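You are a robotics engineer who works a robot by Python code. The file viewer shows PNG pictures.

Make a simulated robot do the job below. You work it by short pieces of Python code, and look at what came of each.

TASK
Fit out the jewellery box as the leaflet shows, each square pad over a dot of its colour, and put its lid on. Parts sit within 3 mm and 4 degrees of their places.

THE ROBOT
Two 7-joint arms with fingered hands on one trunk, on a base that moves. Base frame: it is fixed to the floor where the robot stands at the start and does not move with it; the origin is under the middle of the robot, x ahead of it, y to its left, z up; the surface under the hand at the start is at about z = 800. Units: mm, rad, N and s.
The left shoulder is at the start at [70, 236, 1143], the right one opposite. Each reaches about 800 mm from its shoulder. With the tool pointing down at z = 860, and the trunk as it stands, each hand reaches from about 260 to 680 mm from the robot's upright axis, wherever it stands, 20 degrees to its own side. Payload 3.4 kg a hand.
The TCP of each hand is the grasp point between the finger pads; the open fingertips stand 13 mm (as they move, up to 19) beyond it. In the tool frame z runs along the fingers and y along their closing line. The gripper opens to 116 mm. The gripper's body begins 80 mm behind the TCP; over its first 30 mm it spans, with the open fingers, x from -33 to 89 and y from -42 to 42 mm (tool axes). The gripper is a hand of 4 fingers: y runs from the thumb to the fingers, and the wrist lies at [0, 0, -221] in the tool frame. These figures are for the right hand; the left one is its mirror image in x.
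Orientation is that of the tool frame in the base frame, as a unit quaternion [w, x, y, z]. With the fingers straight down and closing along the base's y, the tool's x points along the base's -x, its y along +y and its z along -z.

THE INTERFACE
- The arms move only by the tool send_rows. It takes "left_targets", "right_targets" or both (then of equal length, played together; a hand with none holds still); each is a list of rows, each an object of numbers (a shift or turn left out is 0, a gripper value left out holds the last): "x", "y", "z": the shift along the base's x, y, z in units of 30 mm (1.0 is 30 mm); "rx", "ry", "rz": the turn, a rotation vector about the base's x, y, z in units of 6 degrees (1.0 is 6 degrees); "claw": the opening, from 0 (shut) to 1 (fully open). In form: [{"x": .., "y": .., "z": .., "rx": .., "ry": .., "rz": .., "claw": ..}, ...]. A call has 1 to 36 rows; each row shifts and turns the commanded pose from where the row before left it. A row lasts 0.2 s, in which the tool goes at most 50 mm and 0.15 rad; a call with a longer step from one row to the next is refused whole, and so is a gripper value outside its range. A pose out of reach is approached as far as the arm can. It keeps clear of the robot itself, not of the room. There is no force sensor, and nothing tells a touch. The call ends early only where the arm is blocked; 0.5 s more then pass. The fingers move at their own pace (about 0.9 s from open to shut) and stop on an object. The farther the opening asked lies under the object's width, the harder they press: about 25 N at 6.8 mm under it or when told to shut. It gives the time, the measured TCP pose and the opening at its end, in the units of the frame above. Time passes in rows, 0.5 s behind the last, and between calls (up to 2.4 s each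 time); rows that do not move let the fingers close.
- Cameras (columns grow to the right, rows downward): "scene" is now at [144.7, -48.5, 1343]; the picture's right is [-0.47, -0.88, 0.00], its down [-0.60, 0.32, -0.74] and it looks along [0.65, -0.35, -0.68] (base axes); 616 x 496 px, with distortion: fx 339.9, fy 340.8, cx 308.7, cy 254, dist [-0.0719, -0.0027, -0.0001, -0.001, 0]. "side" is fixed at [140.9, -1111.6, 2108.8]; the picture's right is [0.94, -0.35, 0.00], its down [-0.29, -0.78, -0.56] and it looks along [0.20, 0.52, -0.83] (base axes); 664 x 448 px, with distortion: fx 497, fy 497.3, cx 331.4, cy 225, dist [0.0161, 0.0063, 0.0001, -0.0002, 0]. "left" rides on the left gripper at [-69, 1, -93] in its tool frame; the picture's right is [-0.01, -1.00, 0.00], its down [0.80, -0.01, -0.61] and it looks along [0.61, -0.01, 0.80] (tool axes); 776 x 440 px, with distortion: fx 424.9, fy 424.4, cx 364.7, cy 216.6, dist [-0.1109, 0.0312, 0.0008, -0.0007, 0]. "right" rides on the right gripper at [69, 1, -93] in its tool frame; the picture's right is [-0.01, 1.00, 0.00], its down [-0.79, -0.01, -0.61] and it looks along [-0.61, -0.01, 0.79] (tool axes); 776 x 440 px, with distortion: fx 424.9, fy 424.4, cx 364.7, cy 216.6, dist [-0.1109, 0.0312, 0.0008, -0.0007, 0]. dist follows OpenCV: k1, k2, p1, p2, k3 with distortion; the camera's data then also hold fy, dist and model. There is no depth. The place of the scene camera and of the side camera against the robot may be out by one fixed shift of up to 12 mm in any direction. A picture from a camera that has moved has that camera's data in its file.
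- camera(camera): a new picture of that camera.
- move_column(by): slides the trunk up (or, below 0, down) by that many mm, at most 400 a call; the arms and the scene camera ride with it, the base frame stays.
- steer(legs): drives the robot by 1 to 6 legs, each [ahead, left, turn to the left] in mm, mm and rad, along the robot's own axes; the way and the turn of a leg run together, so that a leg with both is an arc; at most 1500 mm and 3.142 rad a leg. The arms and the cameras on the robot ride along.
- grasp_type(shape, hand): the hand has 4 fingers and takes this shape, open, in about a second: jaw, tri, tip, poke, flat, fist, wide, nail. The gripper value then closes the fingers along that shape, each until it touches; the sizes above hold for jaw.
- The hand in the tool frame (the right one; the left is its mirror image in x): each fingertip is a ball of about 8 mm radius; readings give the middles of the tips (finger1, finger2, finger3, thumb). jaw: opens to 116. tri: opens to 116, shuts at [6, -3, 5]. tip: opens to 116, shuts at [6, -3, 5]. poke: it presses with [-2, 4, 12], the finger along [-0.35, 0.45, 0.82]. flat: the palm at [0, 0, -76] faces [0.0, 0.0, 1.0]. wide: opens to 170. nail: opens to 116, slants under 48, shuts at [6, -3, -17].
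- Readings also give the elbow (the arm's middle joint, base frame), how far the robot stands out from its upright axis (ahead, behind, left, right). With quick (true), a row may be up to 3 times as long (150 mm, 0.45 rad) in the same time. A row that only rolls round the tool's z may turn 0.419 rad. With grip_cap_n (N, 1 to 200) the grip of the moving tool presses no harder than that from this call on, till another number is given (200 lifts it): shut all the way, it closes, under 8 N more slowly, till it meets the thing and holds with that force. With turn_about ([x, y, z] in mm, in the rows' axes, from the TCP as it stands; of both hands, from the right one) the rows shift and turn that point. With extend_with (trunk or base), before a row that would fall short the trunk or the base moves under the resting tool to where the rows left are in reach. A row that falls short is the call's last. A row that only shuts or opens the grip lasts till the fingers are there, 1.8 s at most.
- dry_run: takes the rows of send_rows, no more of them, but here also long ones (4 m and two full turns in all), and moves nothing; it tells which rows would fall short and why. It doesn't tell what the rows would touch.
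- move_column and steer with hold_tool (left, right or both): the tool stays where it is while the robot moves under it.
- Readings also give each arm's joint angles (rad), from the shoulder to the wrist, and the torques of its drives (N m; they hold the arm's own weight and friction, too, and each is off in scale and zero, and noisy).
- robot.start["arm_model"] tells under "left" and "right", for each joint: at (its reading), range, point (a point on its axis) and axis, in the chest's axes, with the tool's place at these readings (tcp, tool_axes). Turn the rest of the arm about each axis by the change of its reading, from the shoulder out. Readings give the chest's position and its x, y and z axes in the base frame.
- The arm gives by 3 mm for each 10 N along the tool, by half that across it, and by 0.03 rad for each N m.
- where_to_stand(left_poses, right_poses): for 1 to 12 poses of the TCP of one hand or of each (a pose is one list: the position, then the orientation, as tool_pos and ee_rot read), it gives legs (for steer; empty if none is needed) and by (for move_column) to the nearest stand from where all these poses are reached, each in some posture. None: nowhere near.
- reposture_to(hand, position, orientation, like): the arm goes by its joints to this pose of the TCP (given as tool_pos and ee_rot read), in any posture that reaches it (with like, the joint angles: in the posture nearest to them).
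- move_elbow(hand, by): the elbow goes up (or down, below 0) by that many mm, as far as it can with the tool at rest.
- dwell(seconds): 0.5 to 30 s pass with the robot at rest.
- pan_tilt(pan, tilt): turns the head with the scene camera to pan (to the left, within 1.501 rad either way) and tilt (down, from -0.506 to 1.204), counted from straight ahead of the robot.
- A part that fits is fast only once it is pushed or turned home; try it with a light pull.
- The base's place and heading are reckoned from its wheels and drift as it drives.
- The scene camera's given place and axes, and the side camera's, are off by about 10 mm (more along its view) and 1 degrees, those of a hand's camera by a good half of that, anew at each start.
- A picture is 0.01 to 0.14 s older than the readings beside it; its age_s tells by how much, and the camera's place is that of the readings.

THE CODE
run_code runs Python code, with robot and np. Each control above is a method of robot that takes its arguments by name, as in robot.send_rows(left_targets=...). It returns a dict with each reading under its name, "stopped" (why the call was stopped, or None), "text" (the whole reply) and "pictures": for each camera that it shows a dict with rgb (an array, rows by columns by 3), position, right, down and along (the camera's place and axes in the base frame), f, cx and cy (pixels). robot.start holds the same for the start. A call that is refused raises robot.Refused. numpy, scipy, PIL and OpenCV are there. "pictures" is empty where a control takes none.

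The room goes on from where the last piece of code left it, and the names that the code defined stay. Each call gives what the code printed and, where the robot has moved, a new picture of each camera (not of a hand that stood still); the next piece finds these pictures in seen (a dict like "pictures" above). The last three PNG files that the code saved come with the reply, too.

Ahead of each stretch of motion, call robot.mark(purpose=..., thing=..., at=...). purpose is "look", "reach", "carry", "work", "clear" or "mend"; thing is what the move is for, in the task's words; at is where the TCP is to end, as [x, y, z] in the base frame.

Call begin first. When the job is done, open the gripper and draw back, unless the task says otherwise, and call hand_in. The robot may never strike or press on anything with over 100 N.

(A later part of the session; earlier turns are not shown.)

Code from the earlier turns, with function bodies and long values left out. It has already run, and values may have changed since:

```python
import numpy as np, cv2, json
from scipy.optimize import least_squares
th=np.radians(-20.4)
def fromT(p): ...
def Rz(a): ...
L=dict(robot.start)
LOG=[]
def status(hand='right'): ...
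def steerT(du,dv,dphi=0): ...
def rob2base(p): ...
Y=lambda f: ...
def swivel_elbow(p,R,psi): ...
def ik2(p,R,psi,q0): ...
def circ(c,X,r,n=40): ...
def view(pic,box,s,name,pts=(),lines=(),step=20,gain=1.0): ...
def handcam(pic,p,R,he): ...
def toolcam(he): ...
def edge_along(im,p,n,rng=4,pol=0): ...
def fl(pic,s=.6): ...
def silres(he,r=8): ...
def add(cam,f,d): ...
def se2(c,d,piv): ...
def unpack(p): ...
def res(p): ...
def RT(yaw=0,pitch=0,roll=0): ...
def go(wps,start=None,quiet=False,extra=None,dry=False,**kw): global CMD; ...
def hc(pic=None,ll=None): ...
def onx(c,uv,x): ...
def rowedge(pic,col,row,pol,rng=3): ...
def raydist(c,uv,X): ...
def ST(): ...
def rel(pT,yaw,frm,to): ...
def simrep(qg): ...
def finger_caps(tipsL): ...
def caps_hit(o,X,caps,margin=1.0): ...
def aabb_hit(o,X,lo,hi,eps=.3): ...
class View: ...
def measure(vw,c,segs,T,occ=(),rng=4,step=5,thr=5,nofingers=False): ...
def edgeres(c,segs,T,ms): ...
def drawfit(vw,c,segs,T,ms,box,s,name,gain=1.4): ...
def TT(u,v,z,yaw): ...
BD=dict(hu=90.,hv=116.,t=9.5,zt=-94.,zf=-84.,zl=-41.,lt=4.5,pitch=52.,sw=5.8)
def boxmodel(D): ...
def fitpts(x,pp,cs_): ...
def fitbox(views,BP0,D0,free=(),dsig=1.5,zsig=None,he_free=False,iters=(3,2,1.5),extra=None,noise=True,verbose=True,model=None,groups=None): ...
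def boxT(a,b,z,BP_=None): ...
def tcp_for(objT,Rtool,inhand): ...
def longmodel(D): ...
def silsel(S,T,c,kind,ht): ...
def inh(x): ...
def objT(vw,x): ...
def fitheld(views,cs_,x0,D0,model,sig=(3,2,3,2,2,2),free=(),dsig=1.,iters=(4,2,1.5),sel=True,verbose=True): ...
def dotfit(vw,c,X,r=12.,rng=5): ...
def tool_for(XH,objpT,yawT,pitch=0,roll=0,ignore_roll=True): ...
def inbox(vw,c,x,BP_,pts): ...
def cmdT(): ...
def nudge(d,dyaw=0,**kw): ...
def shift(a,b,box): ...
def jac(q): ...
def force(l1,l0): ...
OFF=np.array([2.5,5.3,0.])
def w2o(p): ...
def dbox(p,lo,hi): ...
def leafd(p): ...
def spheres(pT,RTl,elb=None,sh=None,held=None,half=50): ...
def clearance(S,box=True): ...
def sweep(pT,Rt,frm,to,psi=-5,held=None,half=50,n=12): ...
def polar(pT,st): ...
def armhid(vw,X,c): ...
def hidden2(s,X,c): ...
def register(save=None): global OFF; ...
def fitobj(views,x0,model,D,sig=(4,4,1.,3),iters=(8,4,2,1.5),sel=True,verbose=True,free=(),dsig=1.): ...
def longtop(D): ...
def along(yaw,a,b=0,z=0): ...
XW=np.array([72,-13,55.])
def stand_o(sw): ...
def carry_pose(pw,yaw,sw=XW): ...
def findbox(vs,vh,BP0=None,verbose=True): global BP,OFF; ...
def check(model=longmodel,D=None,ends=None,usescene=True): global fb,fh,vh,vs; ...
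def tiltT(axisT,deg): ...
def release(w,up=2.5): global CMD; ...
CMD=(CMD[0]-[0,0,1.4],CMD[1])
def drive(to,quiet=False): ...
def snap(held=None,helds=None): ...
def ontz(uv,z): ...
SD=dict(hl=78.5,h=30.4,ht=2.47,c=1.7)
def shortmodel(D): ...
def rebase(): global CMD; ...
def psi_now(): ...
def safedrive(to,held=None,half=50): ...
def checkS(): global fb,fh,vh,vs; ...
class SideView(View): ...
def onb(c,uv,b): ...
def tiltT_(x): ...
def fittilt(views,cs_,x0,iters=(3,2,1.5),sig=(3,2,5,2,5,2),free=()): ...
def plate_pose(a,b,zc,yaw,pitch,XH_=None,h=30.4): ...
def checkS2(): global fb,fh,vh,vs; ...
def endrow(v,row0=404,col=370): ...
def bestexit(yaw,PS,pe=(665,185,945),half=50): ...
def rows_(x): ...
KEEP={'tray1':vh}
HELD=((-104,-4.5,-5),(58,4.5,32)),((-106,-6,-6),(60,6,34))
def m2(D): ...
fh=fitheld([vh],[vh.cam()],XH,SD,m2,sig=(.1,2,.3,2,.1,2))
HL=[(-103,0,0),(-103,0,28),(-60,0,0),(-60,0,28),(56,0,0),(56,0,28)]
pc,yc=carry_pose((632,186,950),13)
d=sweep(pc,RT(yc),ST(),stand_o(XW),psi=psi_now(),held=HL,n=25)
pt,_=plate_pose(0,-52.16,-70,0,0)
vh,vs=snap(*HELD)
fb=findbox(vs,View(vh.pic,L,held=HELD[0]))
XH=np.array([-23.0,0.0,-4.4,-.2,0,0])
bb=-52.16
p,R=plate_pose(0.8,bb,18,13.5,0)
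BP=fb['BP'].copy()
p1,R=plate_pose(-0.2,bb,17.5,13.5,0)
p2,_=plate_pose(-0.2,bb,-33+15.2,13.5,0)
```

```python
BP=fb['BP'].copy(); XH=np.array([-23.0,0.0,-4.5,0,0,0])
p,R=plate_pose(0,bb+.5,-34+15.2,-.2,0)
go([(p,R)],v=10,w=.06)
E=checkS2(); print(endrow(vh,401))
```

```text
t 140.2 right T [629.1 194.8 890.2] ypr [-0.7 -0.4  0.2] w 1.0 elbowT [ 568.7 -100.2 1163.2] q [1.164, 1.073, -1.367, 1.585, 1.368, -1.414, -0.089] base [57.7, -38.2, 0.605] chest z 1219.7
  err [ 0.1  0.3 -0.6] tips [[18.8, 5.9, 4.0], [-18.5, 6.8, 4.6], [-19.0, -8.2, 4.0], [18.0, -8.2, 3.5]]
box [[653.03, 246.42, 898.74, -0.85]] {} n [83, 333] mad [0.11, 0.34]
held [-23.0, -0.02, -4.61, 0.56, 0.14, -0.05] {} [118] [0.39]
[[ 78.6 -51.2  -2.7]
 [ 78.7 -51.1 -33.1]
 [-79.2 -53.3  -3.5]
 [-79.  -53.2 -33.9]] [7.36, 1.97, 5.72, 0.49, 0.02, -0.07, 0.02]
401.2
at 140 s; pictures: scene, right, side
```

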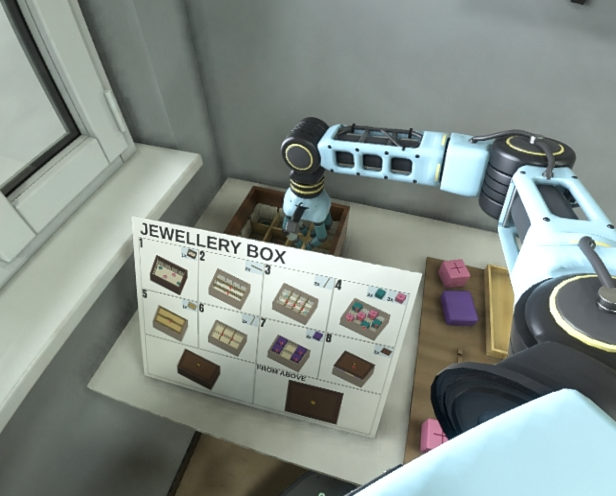

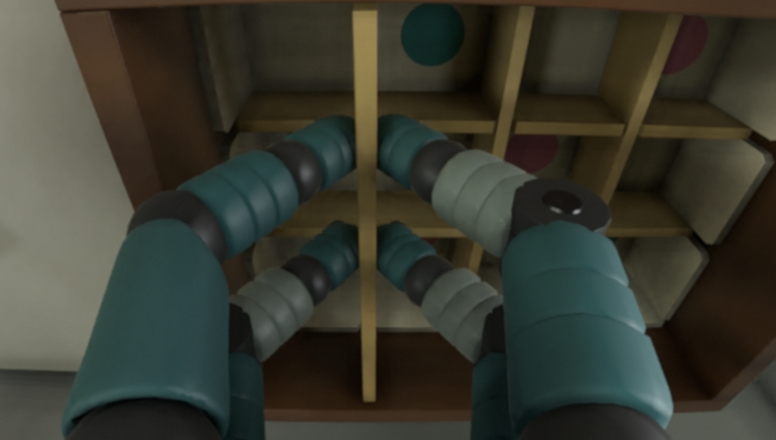

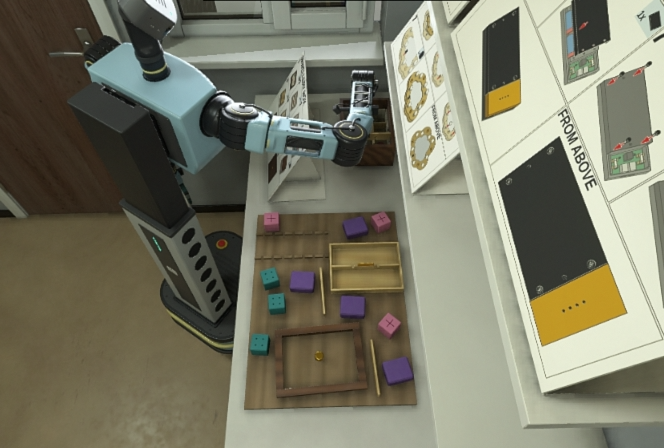

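```python
p=cmdT(); R=Rz(np.radians(-.65))@CMD[1]
go([(p+[0,.25,-5],R),(p+[0,.25,-18],R)],v=7,blend=2)
E=checkS2(); print(endrow(vh,401))
```

```text
t 141.4 right T [629.3 196.4 872.1] ypr [-1.5 -0.2  0. ] w 1.0 elbowT [ 569.   -97.  1157.9] q [1.134, 1.054, -1.375, 1.555, 1.353, -1.379, -0.079] base [57.7, -38.2, 0.605] chest z 1219.7
  err [ 0.3  1.6 -0.7] tips [[18.8, 5.9, 4.0], [-18.5, 6.8, 4.6], [-19.1, -6.4, 4.3], [18.0, -8.2, 3.5]]
box [[653.07, 246.38, 898.67, -0.63]] {} n [80, 307] mad [0.09, 0.39]
held [-23.0, 0.11, -4.67, 0.75, 0.26, -0.16] {} [108] [0.3]
[[ 78.4 -52.4 -21.1]
 [ 78.4 -52.4 -51.5]
 [-79.4 -52.  -21. ]
 [-79.4 -52.  -51.4]] [7.04, 3.02, 5.29, 0.85, -0.03, -0.02, 0.01]
401.3
at 141 s; pictures: scene, right, side
```

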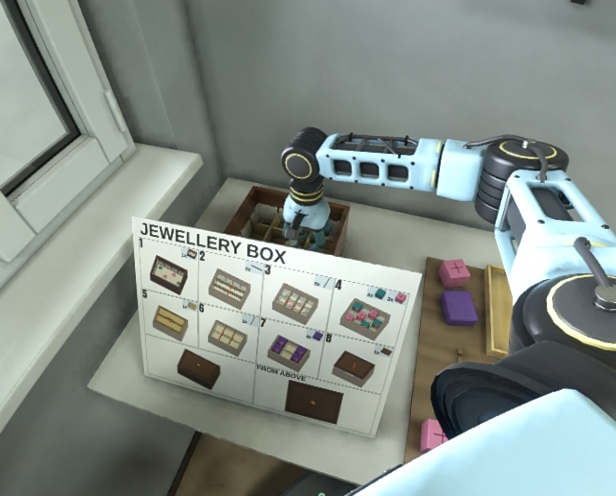

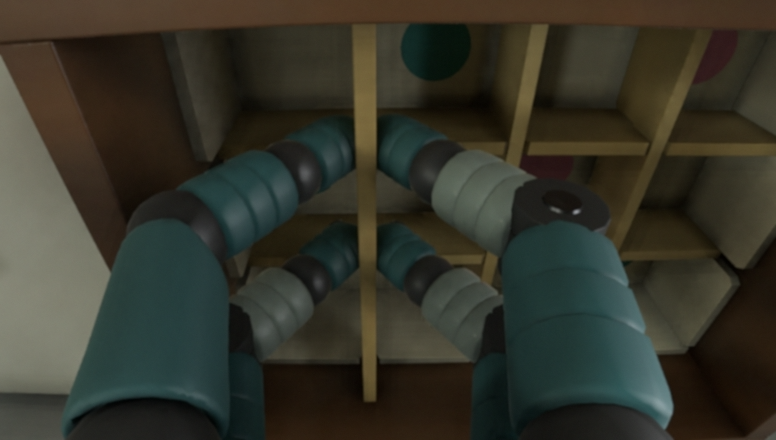

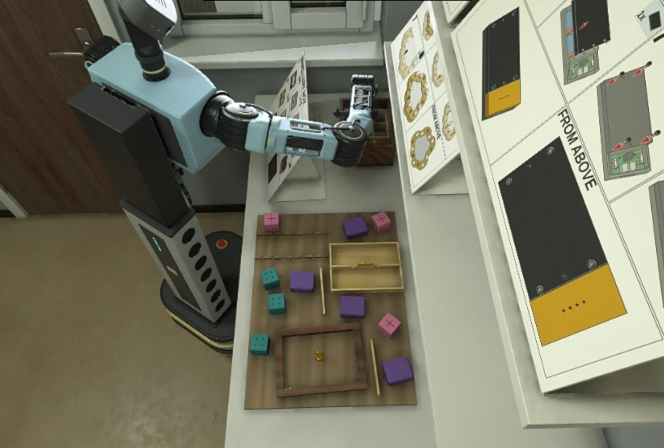

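```python
nudge([0,0,-23],v=7)
E=checkS2(); print(endrow(vh,401))
```

```text
t 142.8 right T [631.  196.2 849.1] ypr [-1.5 -0.2  0. ] w 1.1 elbowT [ 566.2  -94.4 1148. ] q [1.096, 1.028, -1.386, 1.511, 1.333, -1.332, -0.089] base [57.7, -38.2, 0.605] chest z 1219.7
  err [ 2.   1.5 -0.7] tips [[18.8, 5.9, 4.0], [-18.5, 6.8, 4.6], [-19.3, -7.3, 4.0], [18.0, -8.2, 3.5]]
box [[652.65, 245.96, 898.74, -0.7]] {} n [79, 252] mad [0.1, 0.35]
held [-23.0, -0.1, -4.61, 0.85, 0.56, -0.08] {} [122] [0.22]
[[ 78.8 -52.  -44.7]
 [ 78.7 -52.  -75.1]
 [-79.  -51.9 -43.8]
 [-79.1 -52.  -74.2]] [7.19, 2.47, 5.41, 0.9, -0.03, 0.17, 0.03]
401.0
at 143 s; pictures: scene, right, side
```

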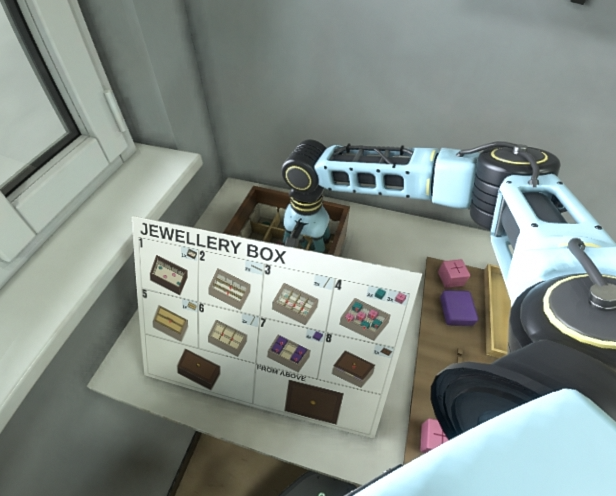

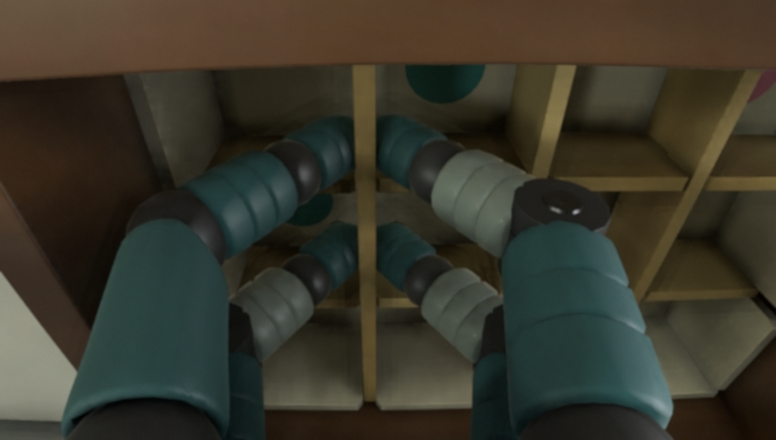

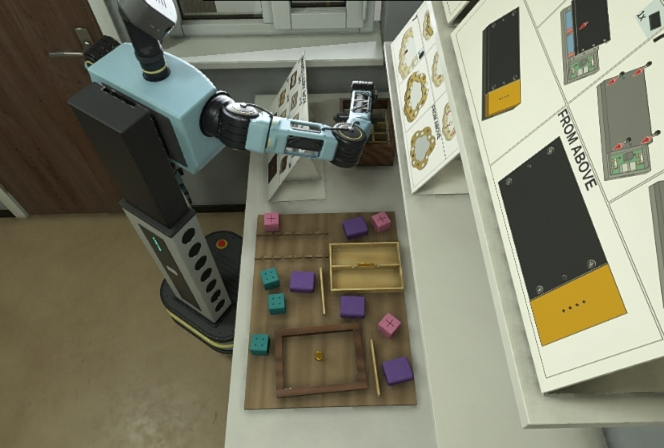

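```python
nudge([-.2,0,-12.8],v=6)
E=checkS2(); print(endrow(vh,401)); print(force(LOG[-1],LOG[-2]))
```

```text
t 143.8 right T [631.2 196.9 836.8] ypr [-1.4 -0.4  0.2] w 1.2 elbowT [ 565.5  -92.2 1146.9] q [1.075, 1.014, -1.391, 1.491, 1.321, -1.304, -0.094] base [57.7, -38.2, 0.605] chest z 1221.4
  err [ 2.4  2.1 -0.2] tips [[18.8, 5.9, 4.0], [-18.5, 6.8, 4.6], [-19.3, -7.3, 4.0], [18.0, -8.2, 3.5]]
box [[652.16, 246.4, 898.54, -0.58]] {} n [71, 196] mad [0.09, 0.34]
held [-23.0, -0.2, -4.69, 0.63, -0.27, -0.04] {} [118] [0.19]
[[ 79.  -52.8 -55.7]
 [ 79.4 -52.7 -86.1]
 [-78.8 -52.1 -57.6]
 [-78.4 -52.1 -88. ]] [5.92, 2.2, 4.14, 0.51, 0.11, -0.01, 0.03]
402.8
(array([-0.9, -1.2,  3.3]), [0.5, -0.3, -0.01])
at 144 s; pictures: scene, right, side
```

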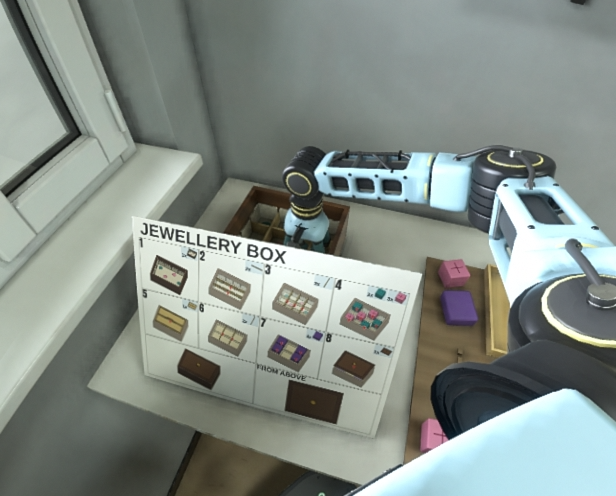

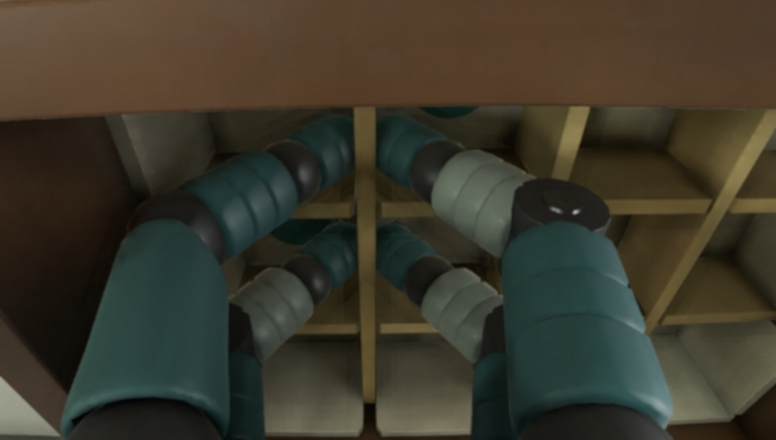

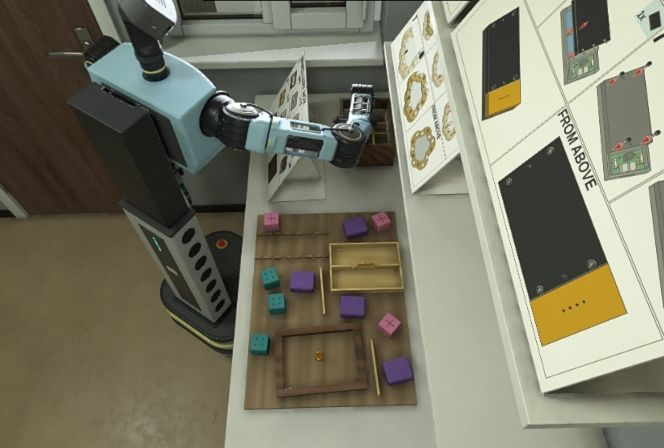

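```python
p=cmdT()
robot.mark(purpose='clear',thing='short divider',at=[float(q) for q in fromT(p+[12,0,108])])
release(10,2)
p=cmdT()
go([(p+[0,0,25],None,14),(p+[0,0,80],None,30),(p+[12,0,106],None,30)],blend=15)
vh,vs=snap(); KEEP['grid']=vh; KEEP['grid_s']=vs
fb=fitbox([vs,vh],BP,BD,iters=(6,3,2,1.5),zsig=.7); BP=fb['BP'].copy()
view(vh.pic,(150,0,776,440),2,'a.png',gain=1.6);
view(vs.pic,(200,160,380,280),6,'b.png',gain=1.4);
```

```text
width 10.2
t 146.8 right T [642.3 198.  944. ] ypr [-1.6 -0.2  0.2] w 9.5 elbowT [ 573.1 -104.3 1180.2] q [1.265, 1.089, -1.333, 1.581, 1.426, -1.532, -0.101] base [57.7, -38.2, 0.605] chest z 1218.3
  err [ 1.5  3.3 -1. ] tips [[19.2, 13.3, 5.0], [-19.4, 13.3, 3.6], [-18.8, -12.8, 5.6], [18.9, -12.4, 4.7]]
box [[652.37, 244.96, 899.56, -0.74]] {} n [90, 216] mad [0.1, 0.21]
at 147 s; pictures: scene, right, side, a.png, b.png
```

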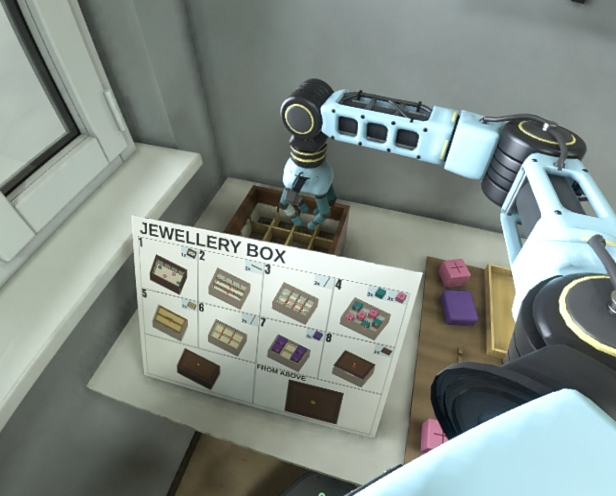

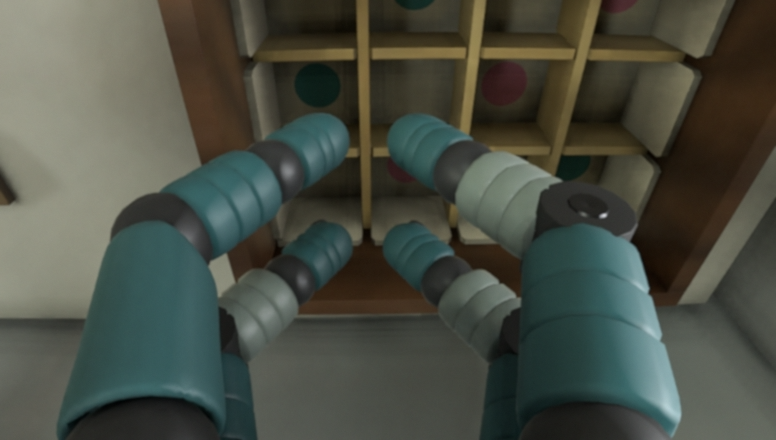

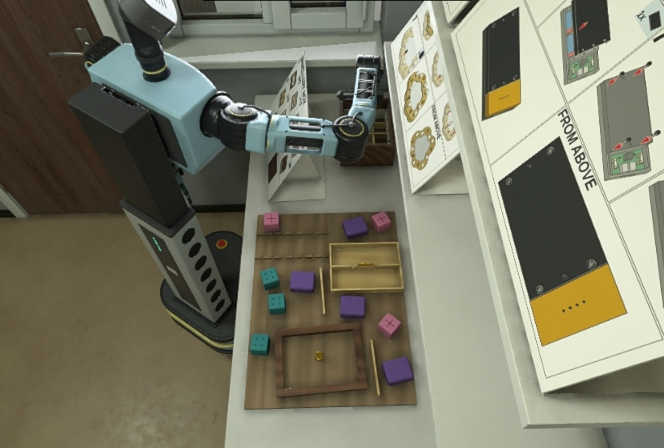

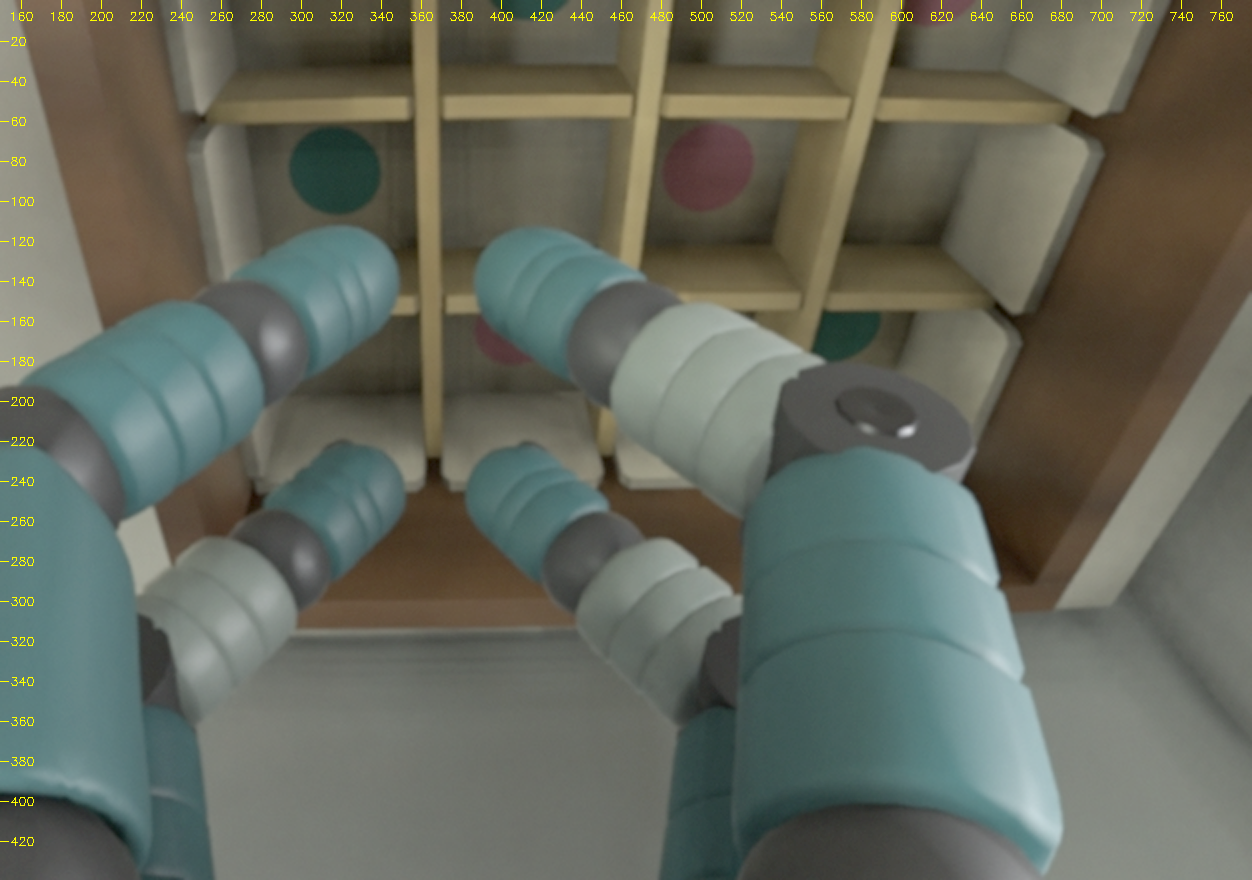

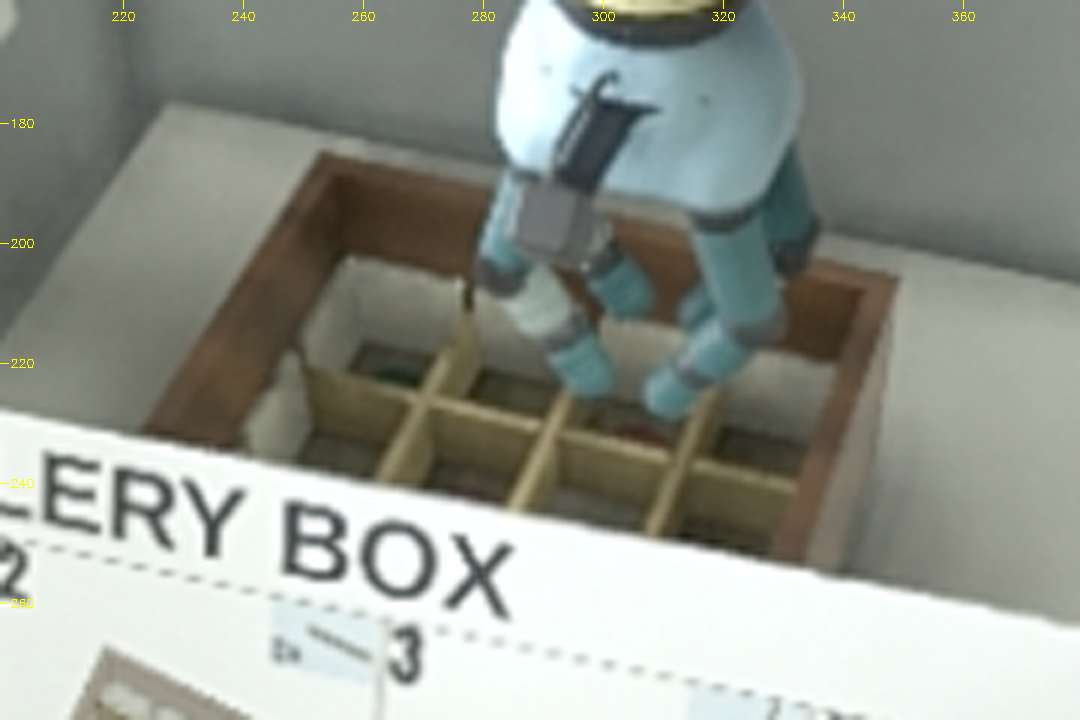

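```python
am=robot.start['arm_model']['right']
print([np.round(j['range'],2).tolist() for j in (am['joints'] if 'joints' in am else am)] if isinstance(am,dict) and 'joints' in am else am)
seenw=set()
for l in LOG:
    w=round(l['right_grip_width']/4)
    if w not in seenw: seenw.add(w); print(l['clock'],l['right_grip_width'],l['right_fingertips'])
def rboxsegs(o,D,pattern=None):
    """outline of a rounded box seen from o (object frame: origin at the middle of the top face, z up)"""
    hw=np.array([D['hx'],D['hy'],D['h']/2]); r=D['r']; c0=np.array([0,0,-D['h']/2]); S=[]
    for k in range(3):
        i,j=(k+1)%3,(k+2)%3
        for si in(1,-1):
            for sj in(1,-1):
                m=c0.copy(); m[i]+=si*(hw[i]-r); m[j]+=sj*(hw[j]-r); e=np.eye(3)[k]
                d=o-m; d=d-e*(d@e); dist=np.linalg.norm(d); d/=dist; t=np.cross(e,d); best=None
                for s in(1,-1):
                    n=d*r/dist+s*t*np.sqrt(1-(r/dist)**2); q=min(n[i]*si,n[j]*sj)
                    if best is None or q>best[0]: best=(q,n)
                L_=hw[k]-r-1.
                S.append((m+r*best[1]-e*L_,m+r*best[1]+e*L_,None,best[0]>0.02))
    if pattern=='cross':
        a,w=D['ca'],D['cw']
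        for s in(1,-1):
            for e in(1,-1):
                S.append((np.array([e*(w+1),s*w,0]),np.array([e*(a-.7),s*w,0]),(0,s,0),True)); S.append((np.array([s*w,e*(w+1),0]),np.array([s*w,e*(a-.7),0]),(s,0,0),True))
    if pattern=='dots':
        a,w=D['da'],D['dw']
        for s in(1,-1):
            for e in(1,-1):
                for an in np.arange(4)*np.pi/2:
                    n=np.array([np.cos(an),np.sin(an),0]); t=np.array([-n[1],n[0],0]); m=np.array([s*a,e*a,0])+w*n
                    S.append((m-t*.9,m+t*.9,tuple(n),True))
    return S
def fit6(items,x0,sig,D0,pattern=None,free=(),dsig=1.5,iters=(8,4,2,1.5),verbose=True,segf=None,thr=5,occ=()):
    """items: (view,cam,Tfun); Tfun(x)->(R,t) object->base"""
    segf=segf or (lambda o,D:rboxsegs(o,D,pattern))
    n=len(x0); x=np.r_[x0,[D0[k] for k in free]].astype(float); xi=x.copy(); sg=np.r_[sig,np.broadcast_to(dsig,len(free))]
    def segs(x,c,Tf,mask=False):
        D=dict(D0); D.update(zip(free,x[n:])); Rm,tm=Tf(x[:n]); S=segf((c['position']-tm)@Rm,D)
        return [(a,b,p) if (ok or not mask) else ((0,0,0),(1e-3,0,0),None) for a,b,p,ok in S]
    for rng in iters:
        MS=[]
        for v,c,Tf in items:
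            hold=v.held; v.held=None; S=segs(x,c,Tf,True)
            m1=measure(v,c,S[:12]+[((0,0,0),(1e-3,0,0),None)]*(len(S)-12),Tf(x[:n]),occ,rng=rng*(1 if v.kind=='hand' else .6),step=4 if v.kind=='hand' else 2,thr=thr) if pattern else measure(v,c,S,Tf(x[:n]),occ,rng=rng*(1 if v.kind=='hand' else .6),step=4 if v.kind=='hand' else 2,thr=thr)
            if pattern and v.kind=='hand': m1+=measure(v,c,[((0,0,0),(1e-3,0,0),None)]*12+S[12:],Tf(x[:n]),occ,rng=rng,step=4,thr=thr)
            MS.append(m1); v.held=hold
        def f(x):
            r=[edgeres(c,segs(x,c,Tf),Tf(x[:n]),m)/(.5 if rng<5 else 1.5) for (v,c,Tf),m in zip(items,MS)]
            r=[np.sign(q)*np.sqrt(np.log1p(q*q)) for q in r]
            return np.concatenate(r+[2*(x-xi)/sg])
        x=least_squares(f,x,x_scale='jac').x
    D=dict(D0); D.update(zip(free,x[n:]))
    if verbose: print('fit',x[:n].round(2).tolist(),{k:round(D[k],2) for k in free},[len(m) for m in MS],[round(float(np.median(np.abs(edgeres(c,segs(x,c,Tf),Tf(x[:n]),m)))),2) for (v,c,Tf),m in zip(items,MS) if m])
    return dict(x=x[:n],D=D,MS=MS,S=[segs(x,c,Tf,True) for v,c,Tf in items],items=items)
def show(f,k,box,s,name,gain=1.4):
    v,c,Tf=f['items'][k]; drawfit(v,c,f['S'][k],Tf(f['x']),f['MS'][k],box,s,name,gain)
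CD=dict(hx=22,hy=22,h=43.4,r=3.,ca=14.,cw=1.,da=8.8,dw=1.7)
TF=lambda x:TT(*x[:4])
v1,v2=KEEP['s1'],KEEP['s1grip']
f1=fit6([(v1,v1.cam(),TF),(v2,v2.cam(),TF)],[340,-116,851,2],[4,4,1,3],CD,'cross',free=('hx','hy','r','ca','cw'))
show(f1,0,(120,0,400,140),4,'a.png'); show(f1,1,(40,0,340,160),4,'b.png')
f2=fit6([(v1,v1.cam(),TF)],[341,-315,851,18],[4,4,1,4],CD,'dots',free=('hx','hy','r','h','da'))
show(f2,0,(240,300,400,440),6,'c.png')
```

```text
{'at': [-0.3639, 2.30139, 0.81088, 2.10574, 2.30663, -1.4748, -0.64525], 'range': [[-1.15192, 2.96706], [-0.40143, 2.56563], [-2.56563, 2.56563], [0.03491, 2.51327], [-2.86234, 2.86234], [-2.00713, 2.00713], [-3.00197, 3.00197]], 'point': [[67.2, -169.1, 0.3], [67.2, -236.0, 0.3], [86.5, -297.1, 51.5], [155.7, -425.8, 178.5], [231.8, -359.8, 188.7], [355.3, -195.5, 169.4], [355.5, -195.5, 114.4]], 'axis': [[0.0, -1.0, 0.0001], [-0.9354, 0.0, 0.3536], [0.236, -0.7447, 0.6243], [-0.4967, 0.4598, 0.7362], [0.5982, 0.7959, -0.0935], [0.7995, -0.6006, 0.0027], [0.0036, 0.0003, -1.0]], 'slides': [False, False, False, False, False, False, False], 'tcp': [356.1, -195.5, -52.0], 'tool_axes': [[-1.0, -0.0009, -0.0036], [-0.0009, 1.0, 0.0003], [0.0036, 0.0003, -1.0]]}
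3.6 116.1 [[18.5, 65.9, 4.7], [-19.3, 65.8, 5.0], [-18.3, -65.3, 4.5], [18.4, -66.2, 5.2]]
16.4 22.5 [[18.8, 20.5, 4.5], [-18.7, 20.2, 4.9], [-19.3, -20.9, 5.6], [18.5, -19.5, 4.8]]
19.3 0.5 [[18.5, 7.5, 3.7], [-19.0, 8.1, 4.3], [-19.1, -6.0, 4.6], [19.2, -5.8, 4.3]]
39.0 11.7 [[19.7, 12.1, 3.7], [-18.9, 12.1, 3.7], [-19.4, -12.9, 4.3], [18.9, -13.0, 4.0]]
48.2 3.5 [[18.6, 6.2, 4.4], [-19.0, 7.4, 4.1], [-18.3, -8.2, 3.8], [18.7, -8.1, 3.5]]
60.6 8.2 [[19.0, 10.2, 3.5], [-18.2, 8.9, 3.6], [-18.6, -11.0, 3.9], [19.4, -9.6, 4.0]]
fit [338.07, -116.56, 849.19, 2.38] {'hx': np.float64(21.26), 'hy': np.float64(21.68), 'r': np.float64(-0.5), 'ca': np.float64(14.0), 'cw': np.float64(0.96)} [123, 101] [0.22, 0.15]
fit [342.07, -315.47, 850.89, 16.86] {'hx': np.float64(22.95), 'hy': np.float64(22.83), 'r': np.float64(3.93), 'h': np.float64(41.36), 'da': np.float64(8.8)} [57] [0.21]
at 147 s; pictures: a.png, b.png, c.png
```

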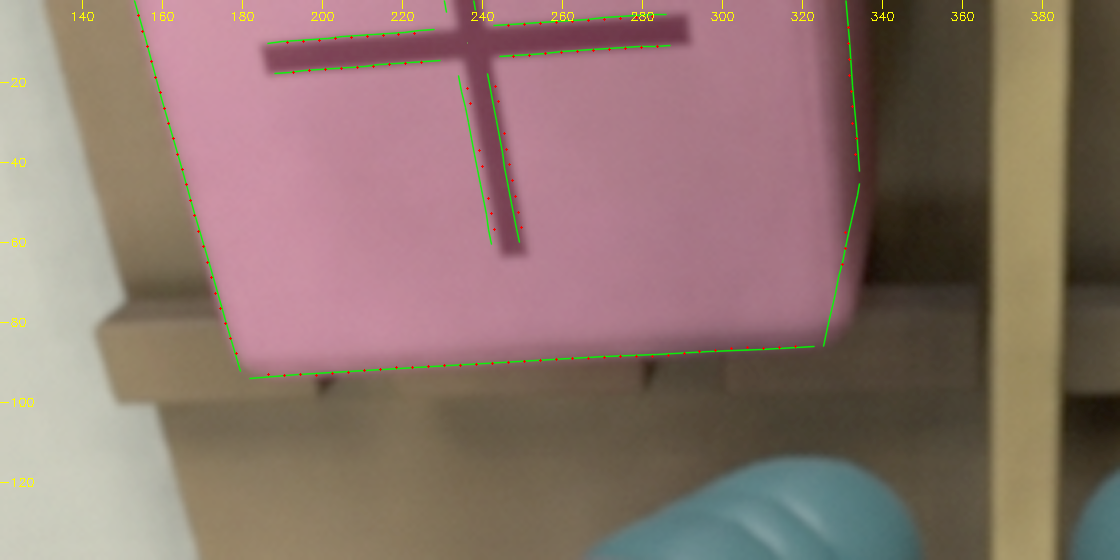

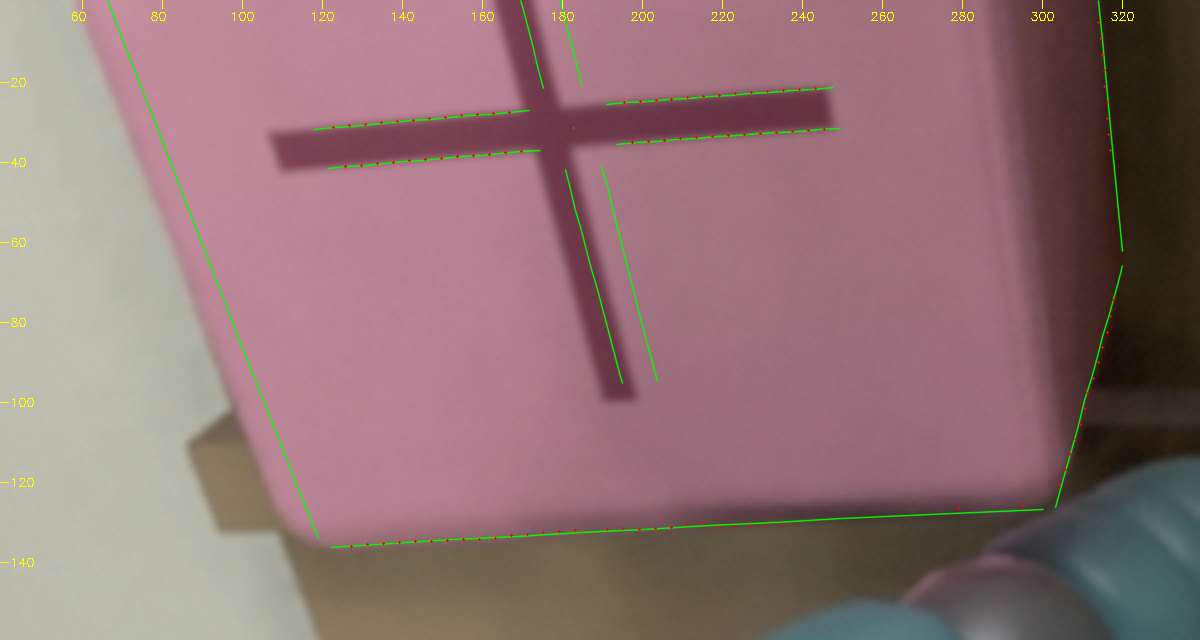

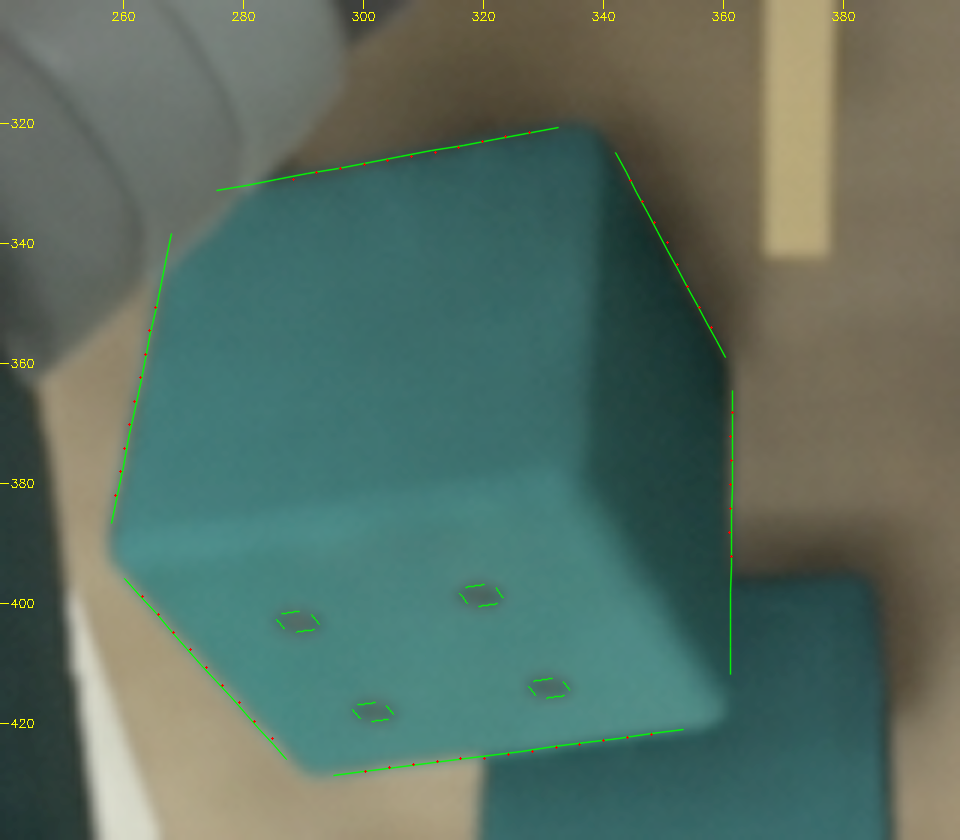

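```python
CD=dict(hx=22.7,hy=22.7,h=42,r=3.5,ca=14.,cw=1.,da=8.8,dw=1.7)
for v,x0 in[(v1,[337.8,-116.6,851,2.4]),(v2,[336.6,-116.2,851,2.4])]:
  for z in (849.5,851,852.5):
    x0[2]=z
    f1=fit6([(v,v.cam(),TF)],x0,[4,4,.01,3],CD,'cross',free=('hx','hy','r','h','cw'),dsig=[2,2,2,4,1],iters=(10,8,4,2,1.5))
  show(f1,0,(40,0,340,160) if v is v2 else (120,0,400,140),4,'b.png' if v is v2 else 'a.png')
for z in (849.5,851,852.5):
  for r in (3,4):
    D=dict(CD); D['r']=r
    f2=fit6([(v1,v1.cam(),TF)],[342,-315.5,z,17],[4,4,.01,4],D,'dots',free=('hx','hy','h'),dsig=3)
```

```text
fit [338.63, -116.56, 849.5, 2.37] {'hx': np.float64(22.58), 'hy': np.float64(22.27), 'r': np.float64(1.87), 'h': np.float64(39.15), 'cw': np.float64(0.93)} [125] [0.06]
fit [339.06, -116.27, 851.0, 2.37] {'hx': np.float64(22.28), 'hy': np.float64(21.99), 'r': np.float64(1.85), 'h': np.float64(38.85), 'cw': np.float64(0.92)} [125] [0.06]
fit [339.48, -115.98, 852.5, 2.37] {'hx': np.float64(21.99), 'hy': np.float64(21.7), 'r': np.float64(1.8), 'h': np.float64(38.41), 'cw': np.float64(0.91)} [127] [0.06]
fit [336.89, -116.52, 849.5, 2.34] {'hx': np.float64(23.76), 'hy': np.float64(22.13), 'r': np.float64(3.97), 'h': np.float64(35.95), 'cw': np.float64(0.96)} [167] [0.07]
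fit [337.54, -116.17, 851.0, 2.34] {'hx': np.float64(23.34), 'hy': np.float64(21.74), 'r': np.float64(3.9), 'h': np.float64(35.35), 'cw': np.float64(0.94)} [169] [0.07]
fit [338.19, -115.82, 852.5, 2.35] {'hx': np.float64(22.92), 'hy': np.float64(21.36), 'r': np.float64(3.84), 'h': np.float64(34.76), 'cw': np.float64(0.93)} [171] [0.07]
fit [341.88, -317.39, 849.5, 16.57] {'hx': np.float64(22.94), 'hy': np.float64(23.01), 'h': np.float64(40.81)} [59] [0.14]
fit [341.76, -317.92, 849.5, 16.61] {'hx': np.float64(23.24), 'hy': np.float64(23.28), 'h': np.float64(41.51)} [59] [0.17]
fit [342.25, -314.58, 851.0, 16.58] {'hx': np.float64(22.66), 'hy': np.float64(22.71), 'h': np.float64(40.36)} [59] [0.15]
fit [342.13, -315.12, 851.0, 16.61] {'hx': np.float64(22.96), 'hy': np.float64(22.99), 'h': np.float64(41.05)} [57] [0.18]
fit [342.63, -311.77, 852.5, 16.6] {'hx': np.float64(22.38), 'hy': np.float64(22.41), 'h': np.float64(39.9)} [59] [0.16]
fit [342.5, -312.31, 852.5, 16.63] {'hx': np.float64(22.68), 'hy': np.float64(22.69), 'h': np.float64(40.59)} [57] [0.18]
at 147 s; pictures: a.png, b.png
```

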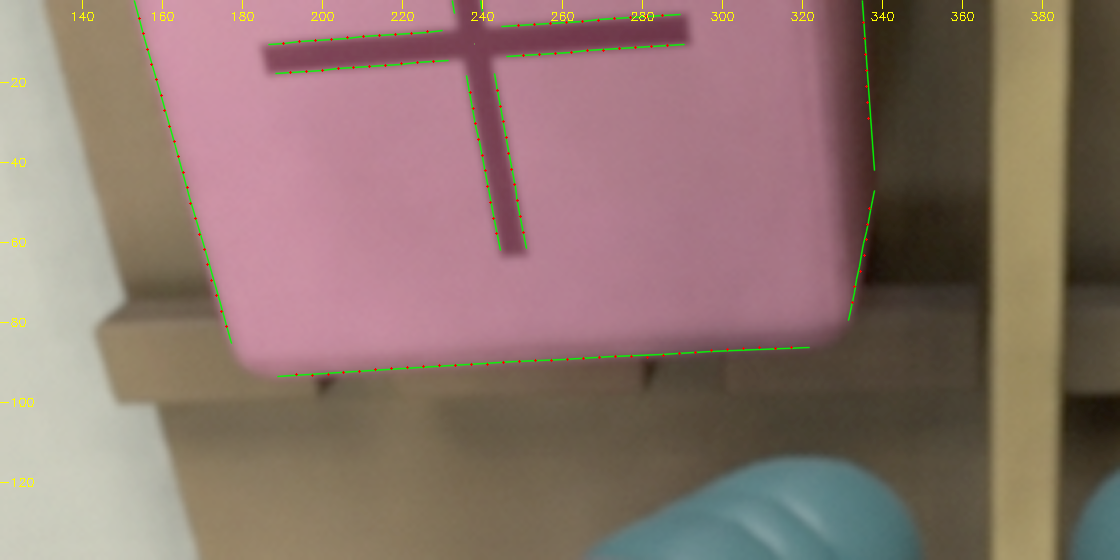

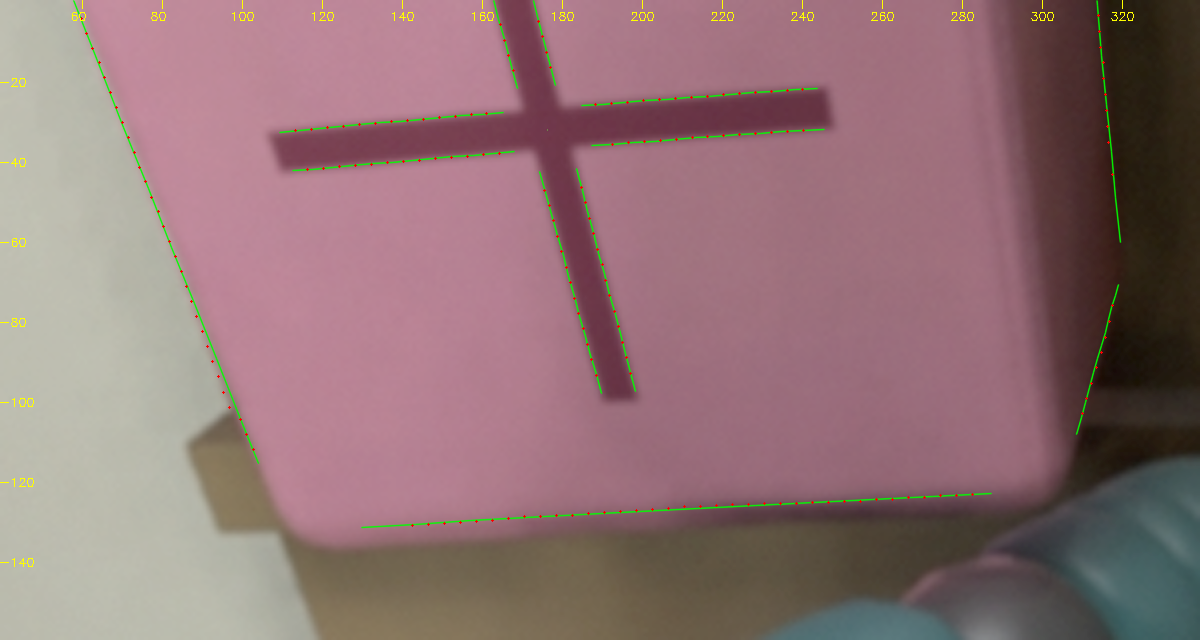

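```python
_bm0=boxmodel if '_bm0' not in globals() else _bm0
SEATED=[]
BD['zd']=-55.6; BD['dt']=2.47
def boxmodel(D):
    S,occ=_bm0(D); pt,zd,dt=D['pitch'],D['zd'],D['dt']; iu=D['hu']-D['t']-D['lt']; iv=D['hv']-D['t']-D['lt']
    S=S[:len(S)]
    bs=[-iv,-pt,0,pt,iv]; as_=[-iu,-pt/2,pt/2,iu]
    for a in(-pt/2,pt/2):
        for b0,b1 in zip(bs[:-1],bs[1:]):
            for e in(1,-1): S.append(((a+e*dt,b0+6,zd),(a+e*dt,b1-6,zd),(-e,0,0)))
        occ.append(((a-dt,-iv-4,-86),(a+dt,iv+4,zd)))
    for b in(-pt,0,pt):
        for a0,a1 in zip(as_[:-1],as_[1:]):
            for e in(1,-1): S.append(((a0+6,b+e*dt,zd),(a1-6,b+e*dt,zd),(0,-e,0)))
        occ.append(((-iu-4,b-dt,-86),(iu+4,b+dt,zd)))
    for a,b in SEATED: occ.append(((a-24.5,b-24.5,-86),(a+24.5,b+24.5,-43)))
    return S,occ
vg,vgs=KEEP['grid'],KEEP['grid_s']
fb=fitbox([vgs,vg],BP,BD,iters=(3,2,1.5),zsig=1.5,free=('zd','dt'))
drawfit(vg,fb['cams'][1],fb['S'],TT(*fb['BP']),fb['MS'][1],(150,0,776,340),2,'a.png',1.6)
def rboxsegs(o,D,pattern=None,_f=rboxsegs if '_rb0' not in globals() else _rb0):
    D=dict(D); D.setdefault('hy',D['hx']); return _f(o,D,pattern)
_rb0=rboxsegs.__defaults__[1]
CD=dict(hx=22.6,h=41.,r=3.,ca=14.,cw=.94,da=8.8,dw=1.7)
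PS=stand_o([-100,-85,22])
for pe,yw in [((645,190,948),36),((650,185,948),36),((645,190,948),20)]: bestexit(yw,PS,pe,half=66)
print(polar((341,-114,850),[-100,-85,22]))
```

```text
box [[653.14, 244.65, 899.56, -0.62]] {'zd': np.float64(-56.56), 'dt': np.float64(2.62)} n [127, 502] mad [0.17, 0.23]
(array([ 497.6, -223. ,  948. ]), np.float64(2.97577833464452)) {'leaf': 53, 'wall': 145, 'shelf': 66, 'box': 35, 'lowshelf': 43, 'sill': 88}
(array([ 499. , -229.9,  948. ]), np.float64(2.97577833464452)) {'leaf': 58, 'wall': 140, 'shelf': 65, 'box': 35, 'lowshelf': 43, 'sill': 88}
(array([ 497.6, -223. ,  948. ]), np.float64(-13.02422166535548)) {'leaf': 42, 'wall': 139, 'shelf': 66, 'box': 35, 'lowshelf': 43, 'sill': 88}
(334, 8)
at 147 s; pictures: a.png
```

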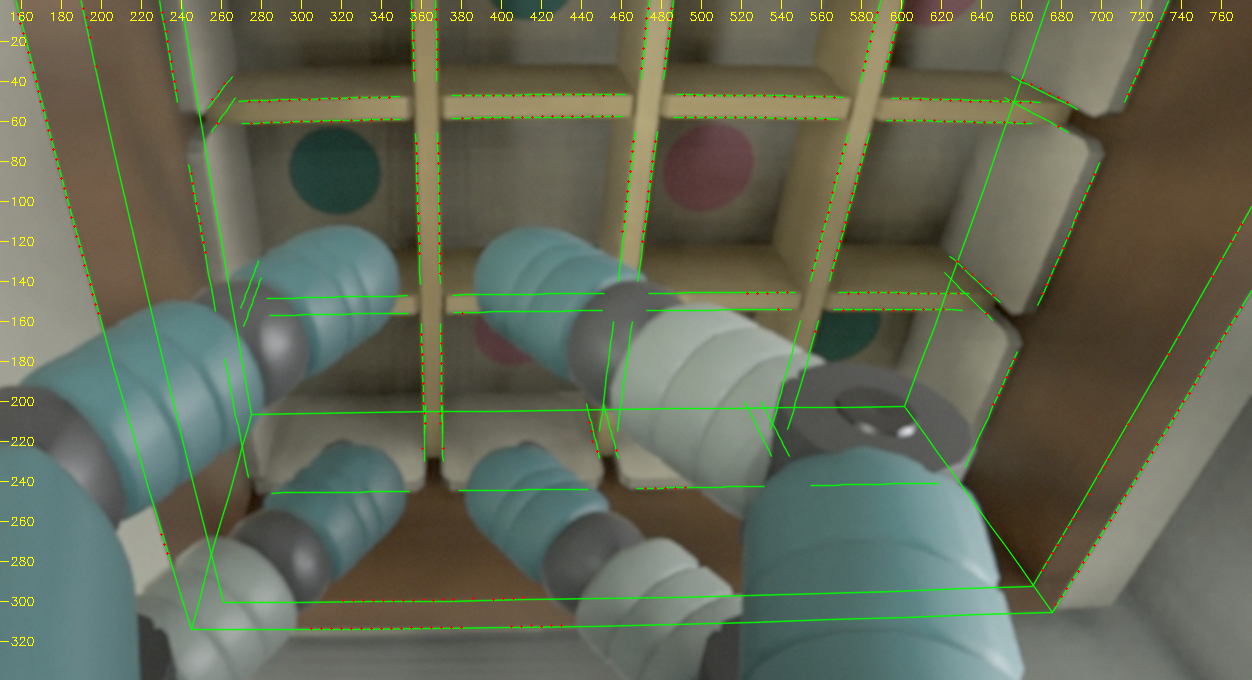

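```python
BD['zd']=-56.4; BD['dt']=2.55; BD['zf']=-86.6
PS=stand_o([-100,-85,22])
d=sweep(cmdT(),CMD[1],ST(),PS,psi=psi_now(),half=50,n=25); print(d)
PS2=stand_o([-95,-75,20]); print(sweep(cmdT(),CMD[1],ST(),PS2,psi=psi_now(),half=50,n=25))
```

```text
{'leaf': 33, 'wall': 140, 'shelf': 70, 'box': 32, 'lowshelf': 43, 'sill': 88}
{'leaf': 38, 'wall': 140, 'shelf': 69, 'box': 32, 'lowshelf': 43, 'sill': 77}
at 147 s; pictures: none, as the robot has not moved
```

```python
robot.mark(purpose='reach',thing='pink square pad',at=[float(q) for q in fromT(w2o([342.5,-114.5,849]))])
safedrive(stand_o([-97,-78,21]))
vs=register()
fs=fit6([(vs,vs.cam(),TF)],np.r_[w2o([342.5,-114.5,850]),2.4],[4,4,.5,2],CD,'cross',iters=(6,4,2))
g=np.r_[fs['x'][:2],878]; yw=2.4
print(g,clearance(spheres(g,Rz(-th)@RT(yw),half=68)))
go([(g+[12,-8,35],RT(yw),40),(g,RT(yw),22)],blend=30,claw=58/116)
vh,vs=snap(); KEEP['p1pre']=vh
f1=fit6([(vh,vh.cam(),TF)],np.r_[fs['x'][:2],850.5,yw],[5,5,1.,4],CD,'cross',iters=(14,8,4,2,1.5),free=('hx','h','r'),dsig=[1,2,1])
show(f1,0,(220,40,520,300),3,'a.png')
```

```text
sweep {'leaf': 35, 'wall': 140, 'shelf': 70, 'box': 32, 'lowshelf': 43, 'sill': 80}
t 149.2 right T [ 494.7 -215.7  943.8] ypr [-35.   -0.3   0.3] w 9.5 elbowT [ 270.1 -425.9 1180.4] q [1.265, 1.091, -1.333, 1.583, 1.424, -1.532, -0.101] base [-120.0, -31.1, 0.03] chest z 1218.8
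stand [-101.6  -71.    22.1]
  err [ 0.7 -9.5 -1.2]
OFF [-7.13, -2.15, 0.44, 5.97] 182 mad 0.19
fit [338.87, -112.36, 850.04, 2.12] {} [34] [0.14]
[ 338.9 -112.4  878. ] {'leaf': np.float64(32.38811530410533), 'wall': np.float64(434.03855118323975), 'shelf': np.float64(296.797757837316), 'box': np.float64(255.84711670423775)}
t 151.5 right T [ 340.2 -111.   876.2] ypr [ 2.3 -0.1  0.1] w 57.8 elbowT [ 275.2 -406.8 1147.2] q [1.121, 0.995, -1.468, 2.063, 1.222, -1.44, -0.154] base [-120.1, -31.1, 0.03] chest z 1219.9
  err [ 1.4  1.4 -1.8] tips [[18.0, 36.9, 5.1], [-18.8, 36.9, 4.7], [-18.4, -36.5, 4.6], [19.5, -37.0, 4.5]]
fit [337.6, -113.4, 850.7, 2.79] {'hx': np.float64(23.06), 'h': np.float64(42.42), 'r': np.float64(4.91)} [151] [0.26]
at 152 s; pictures: scene, right, left, side, a.png
```

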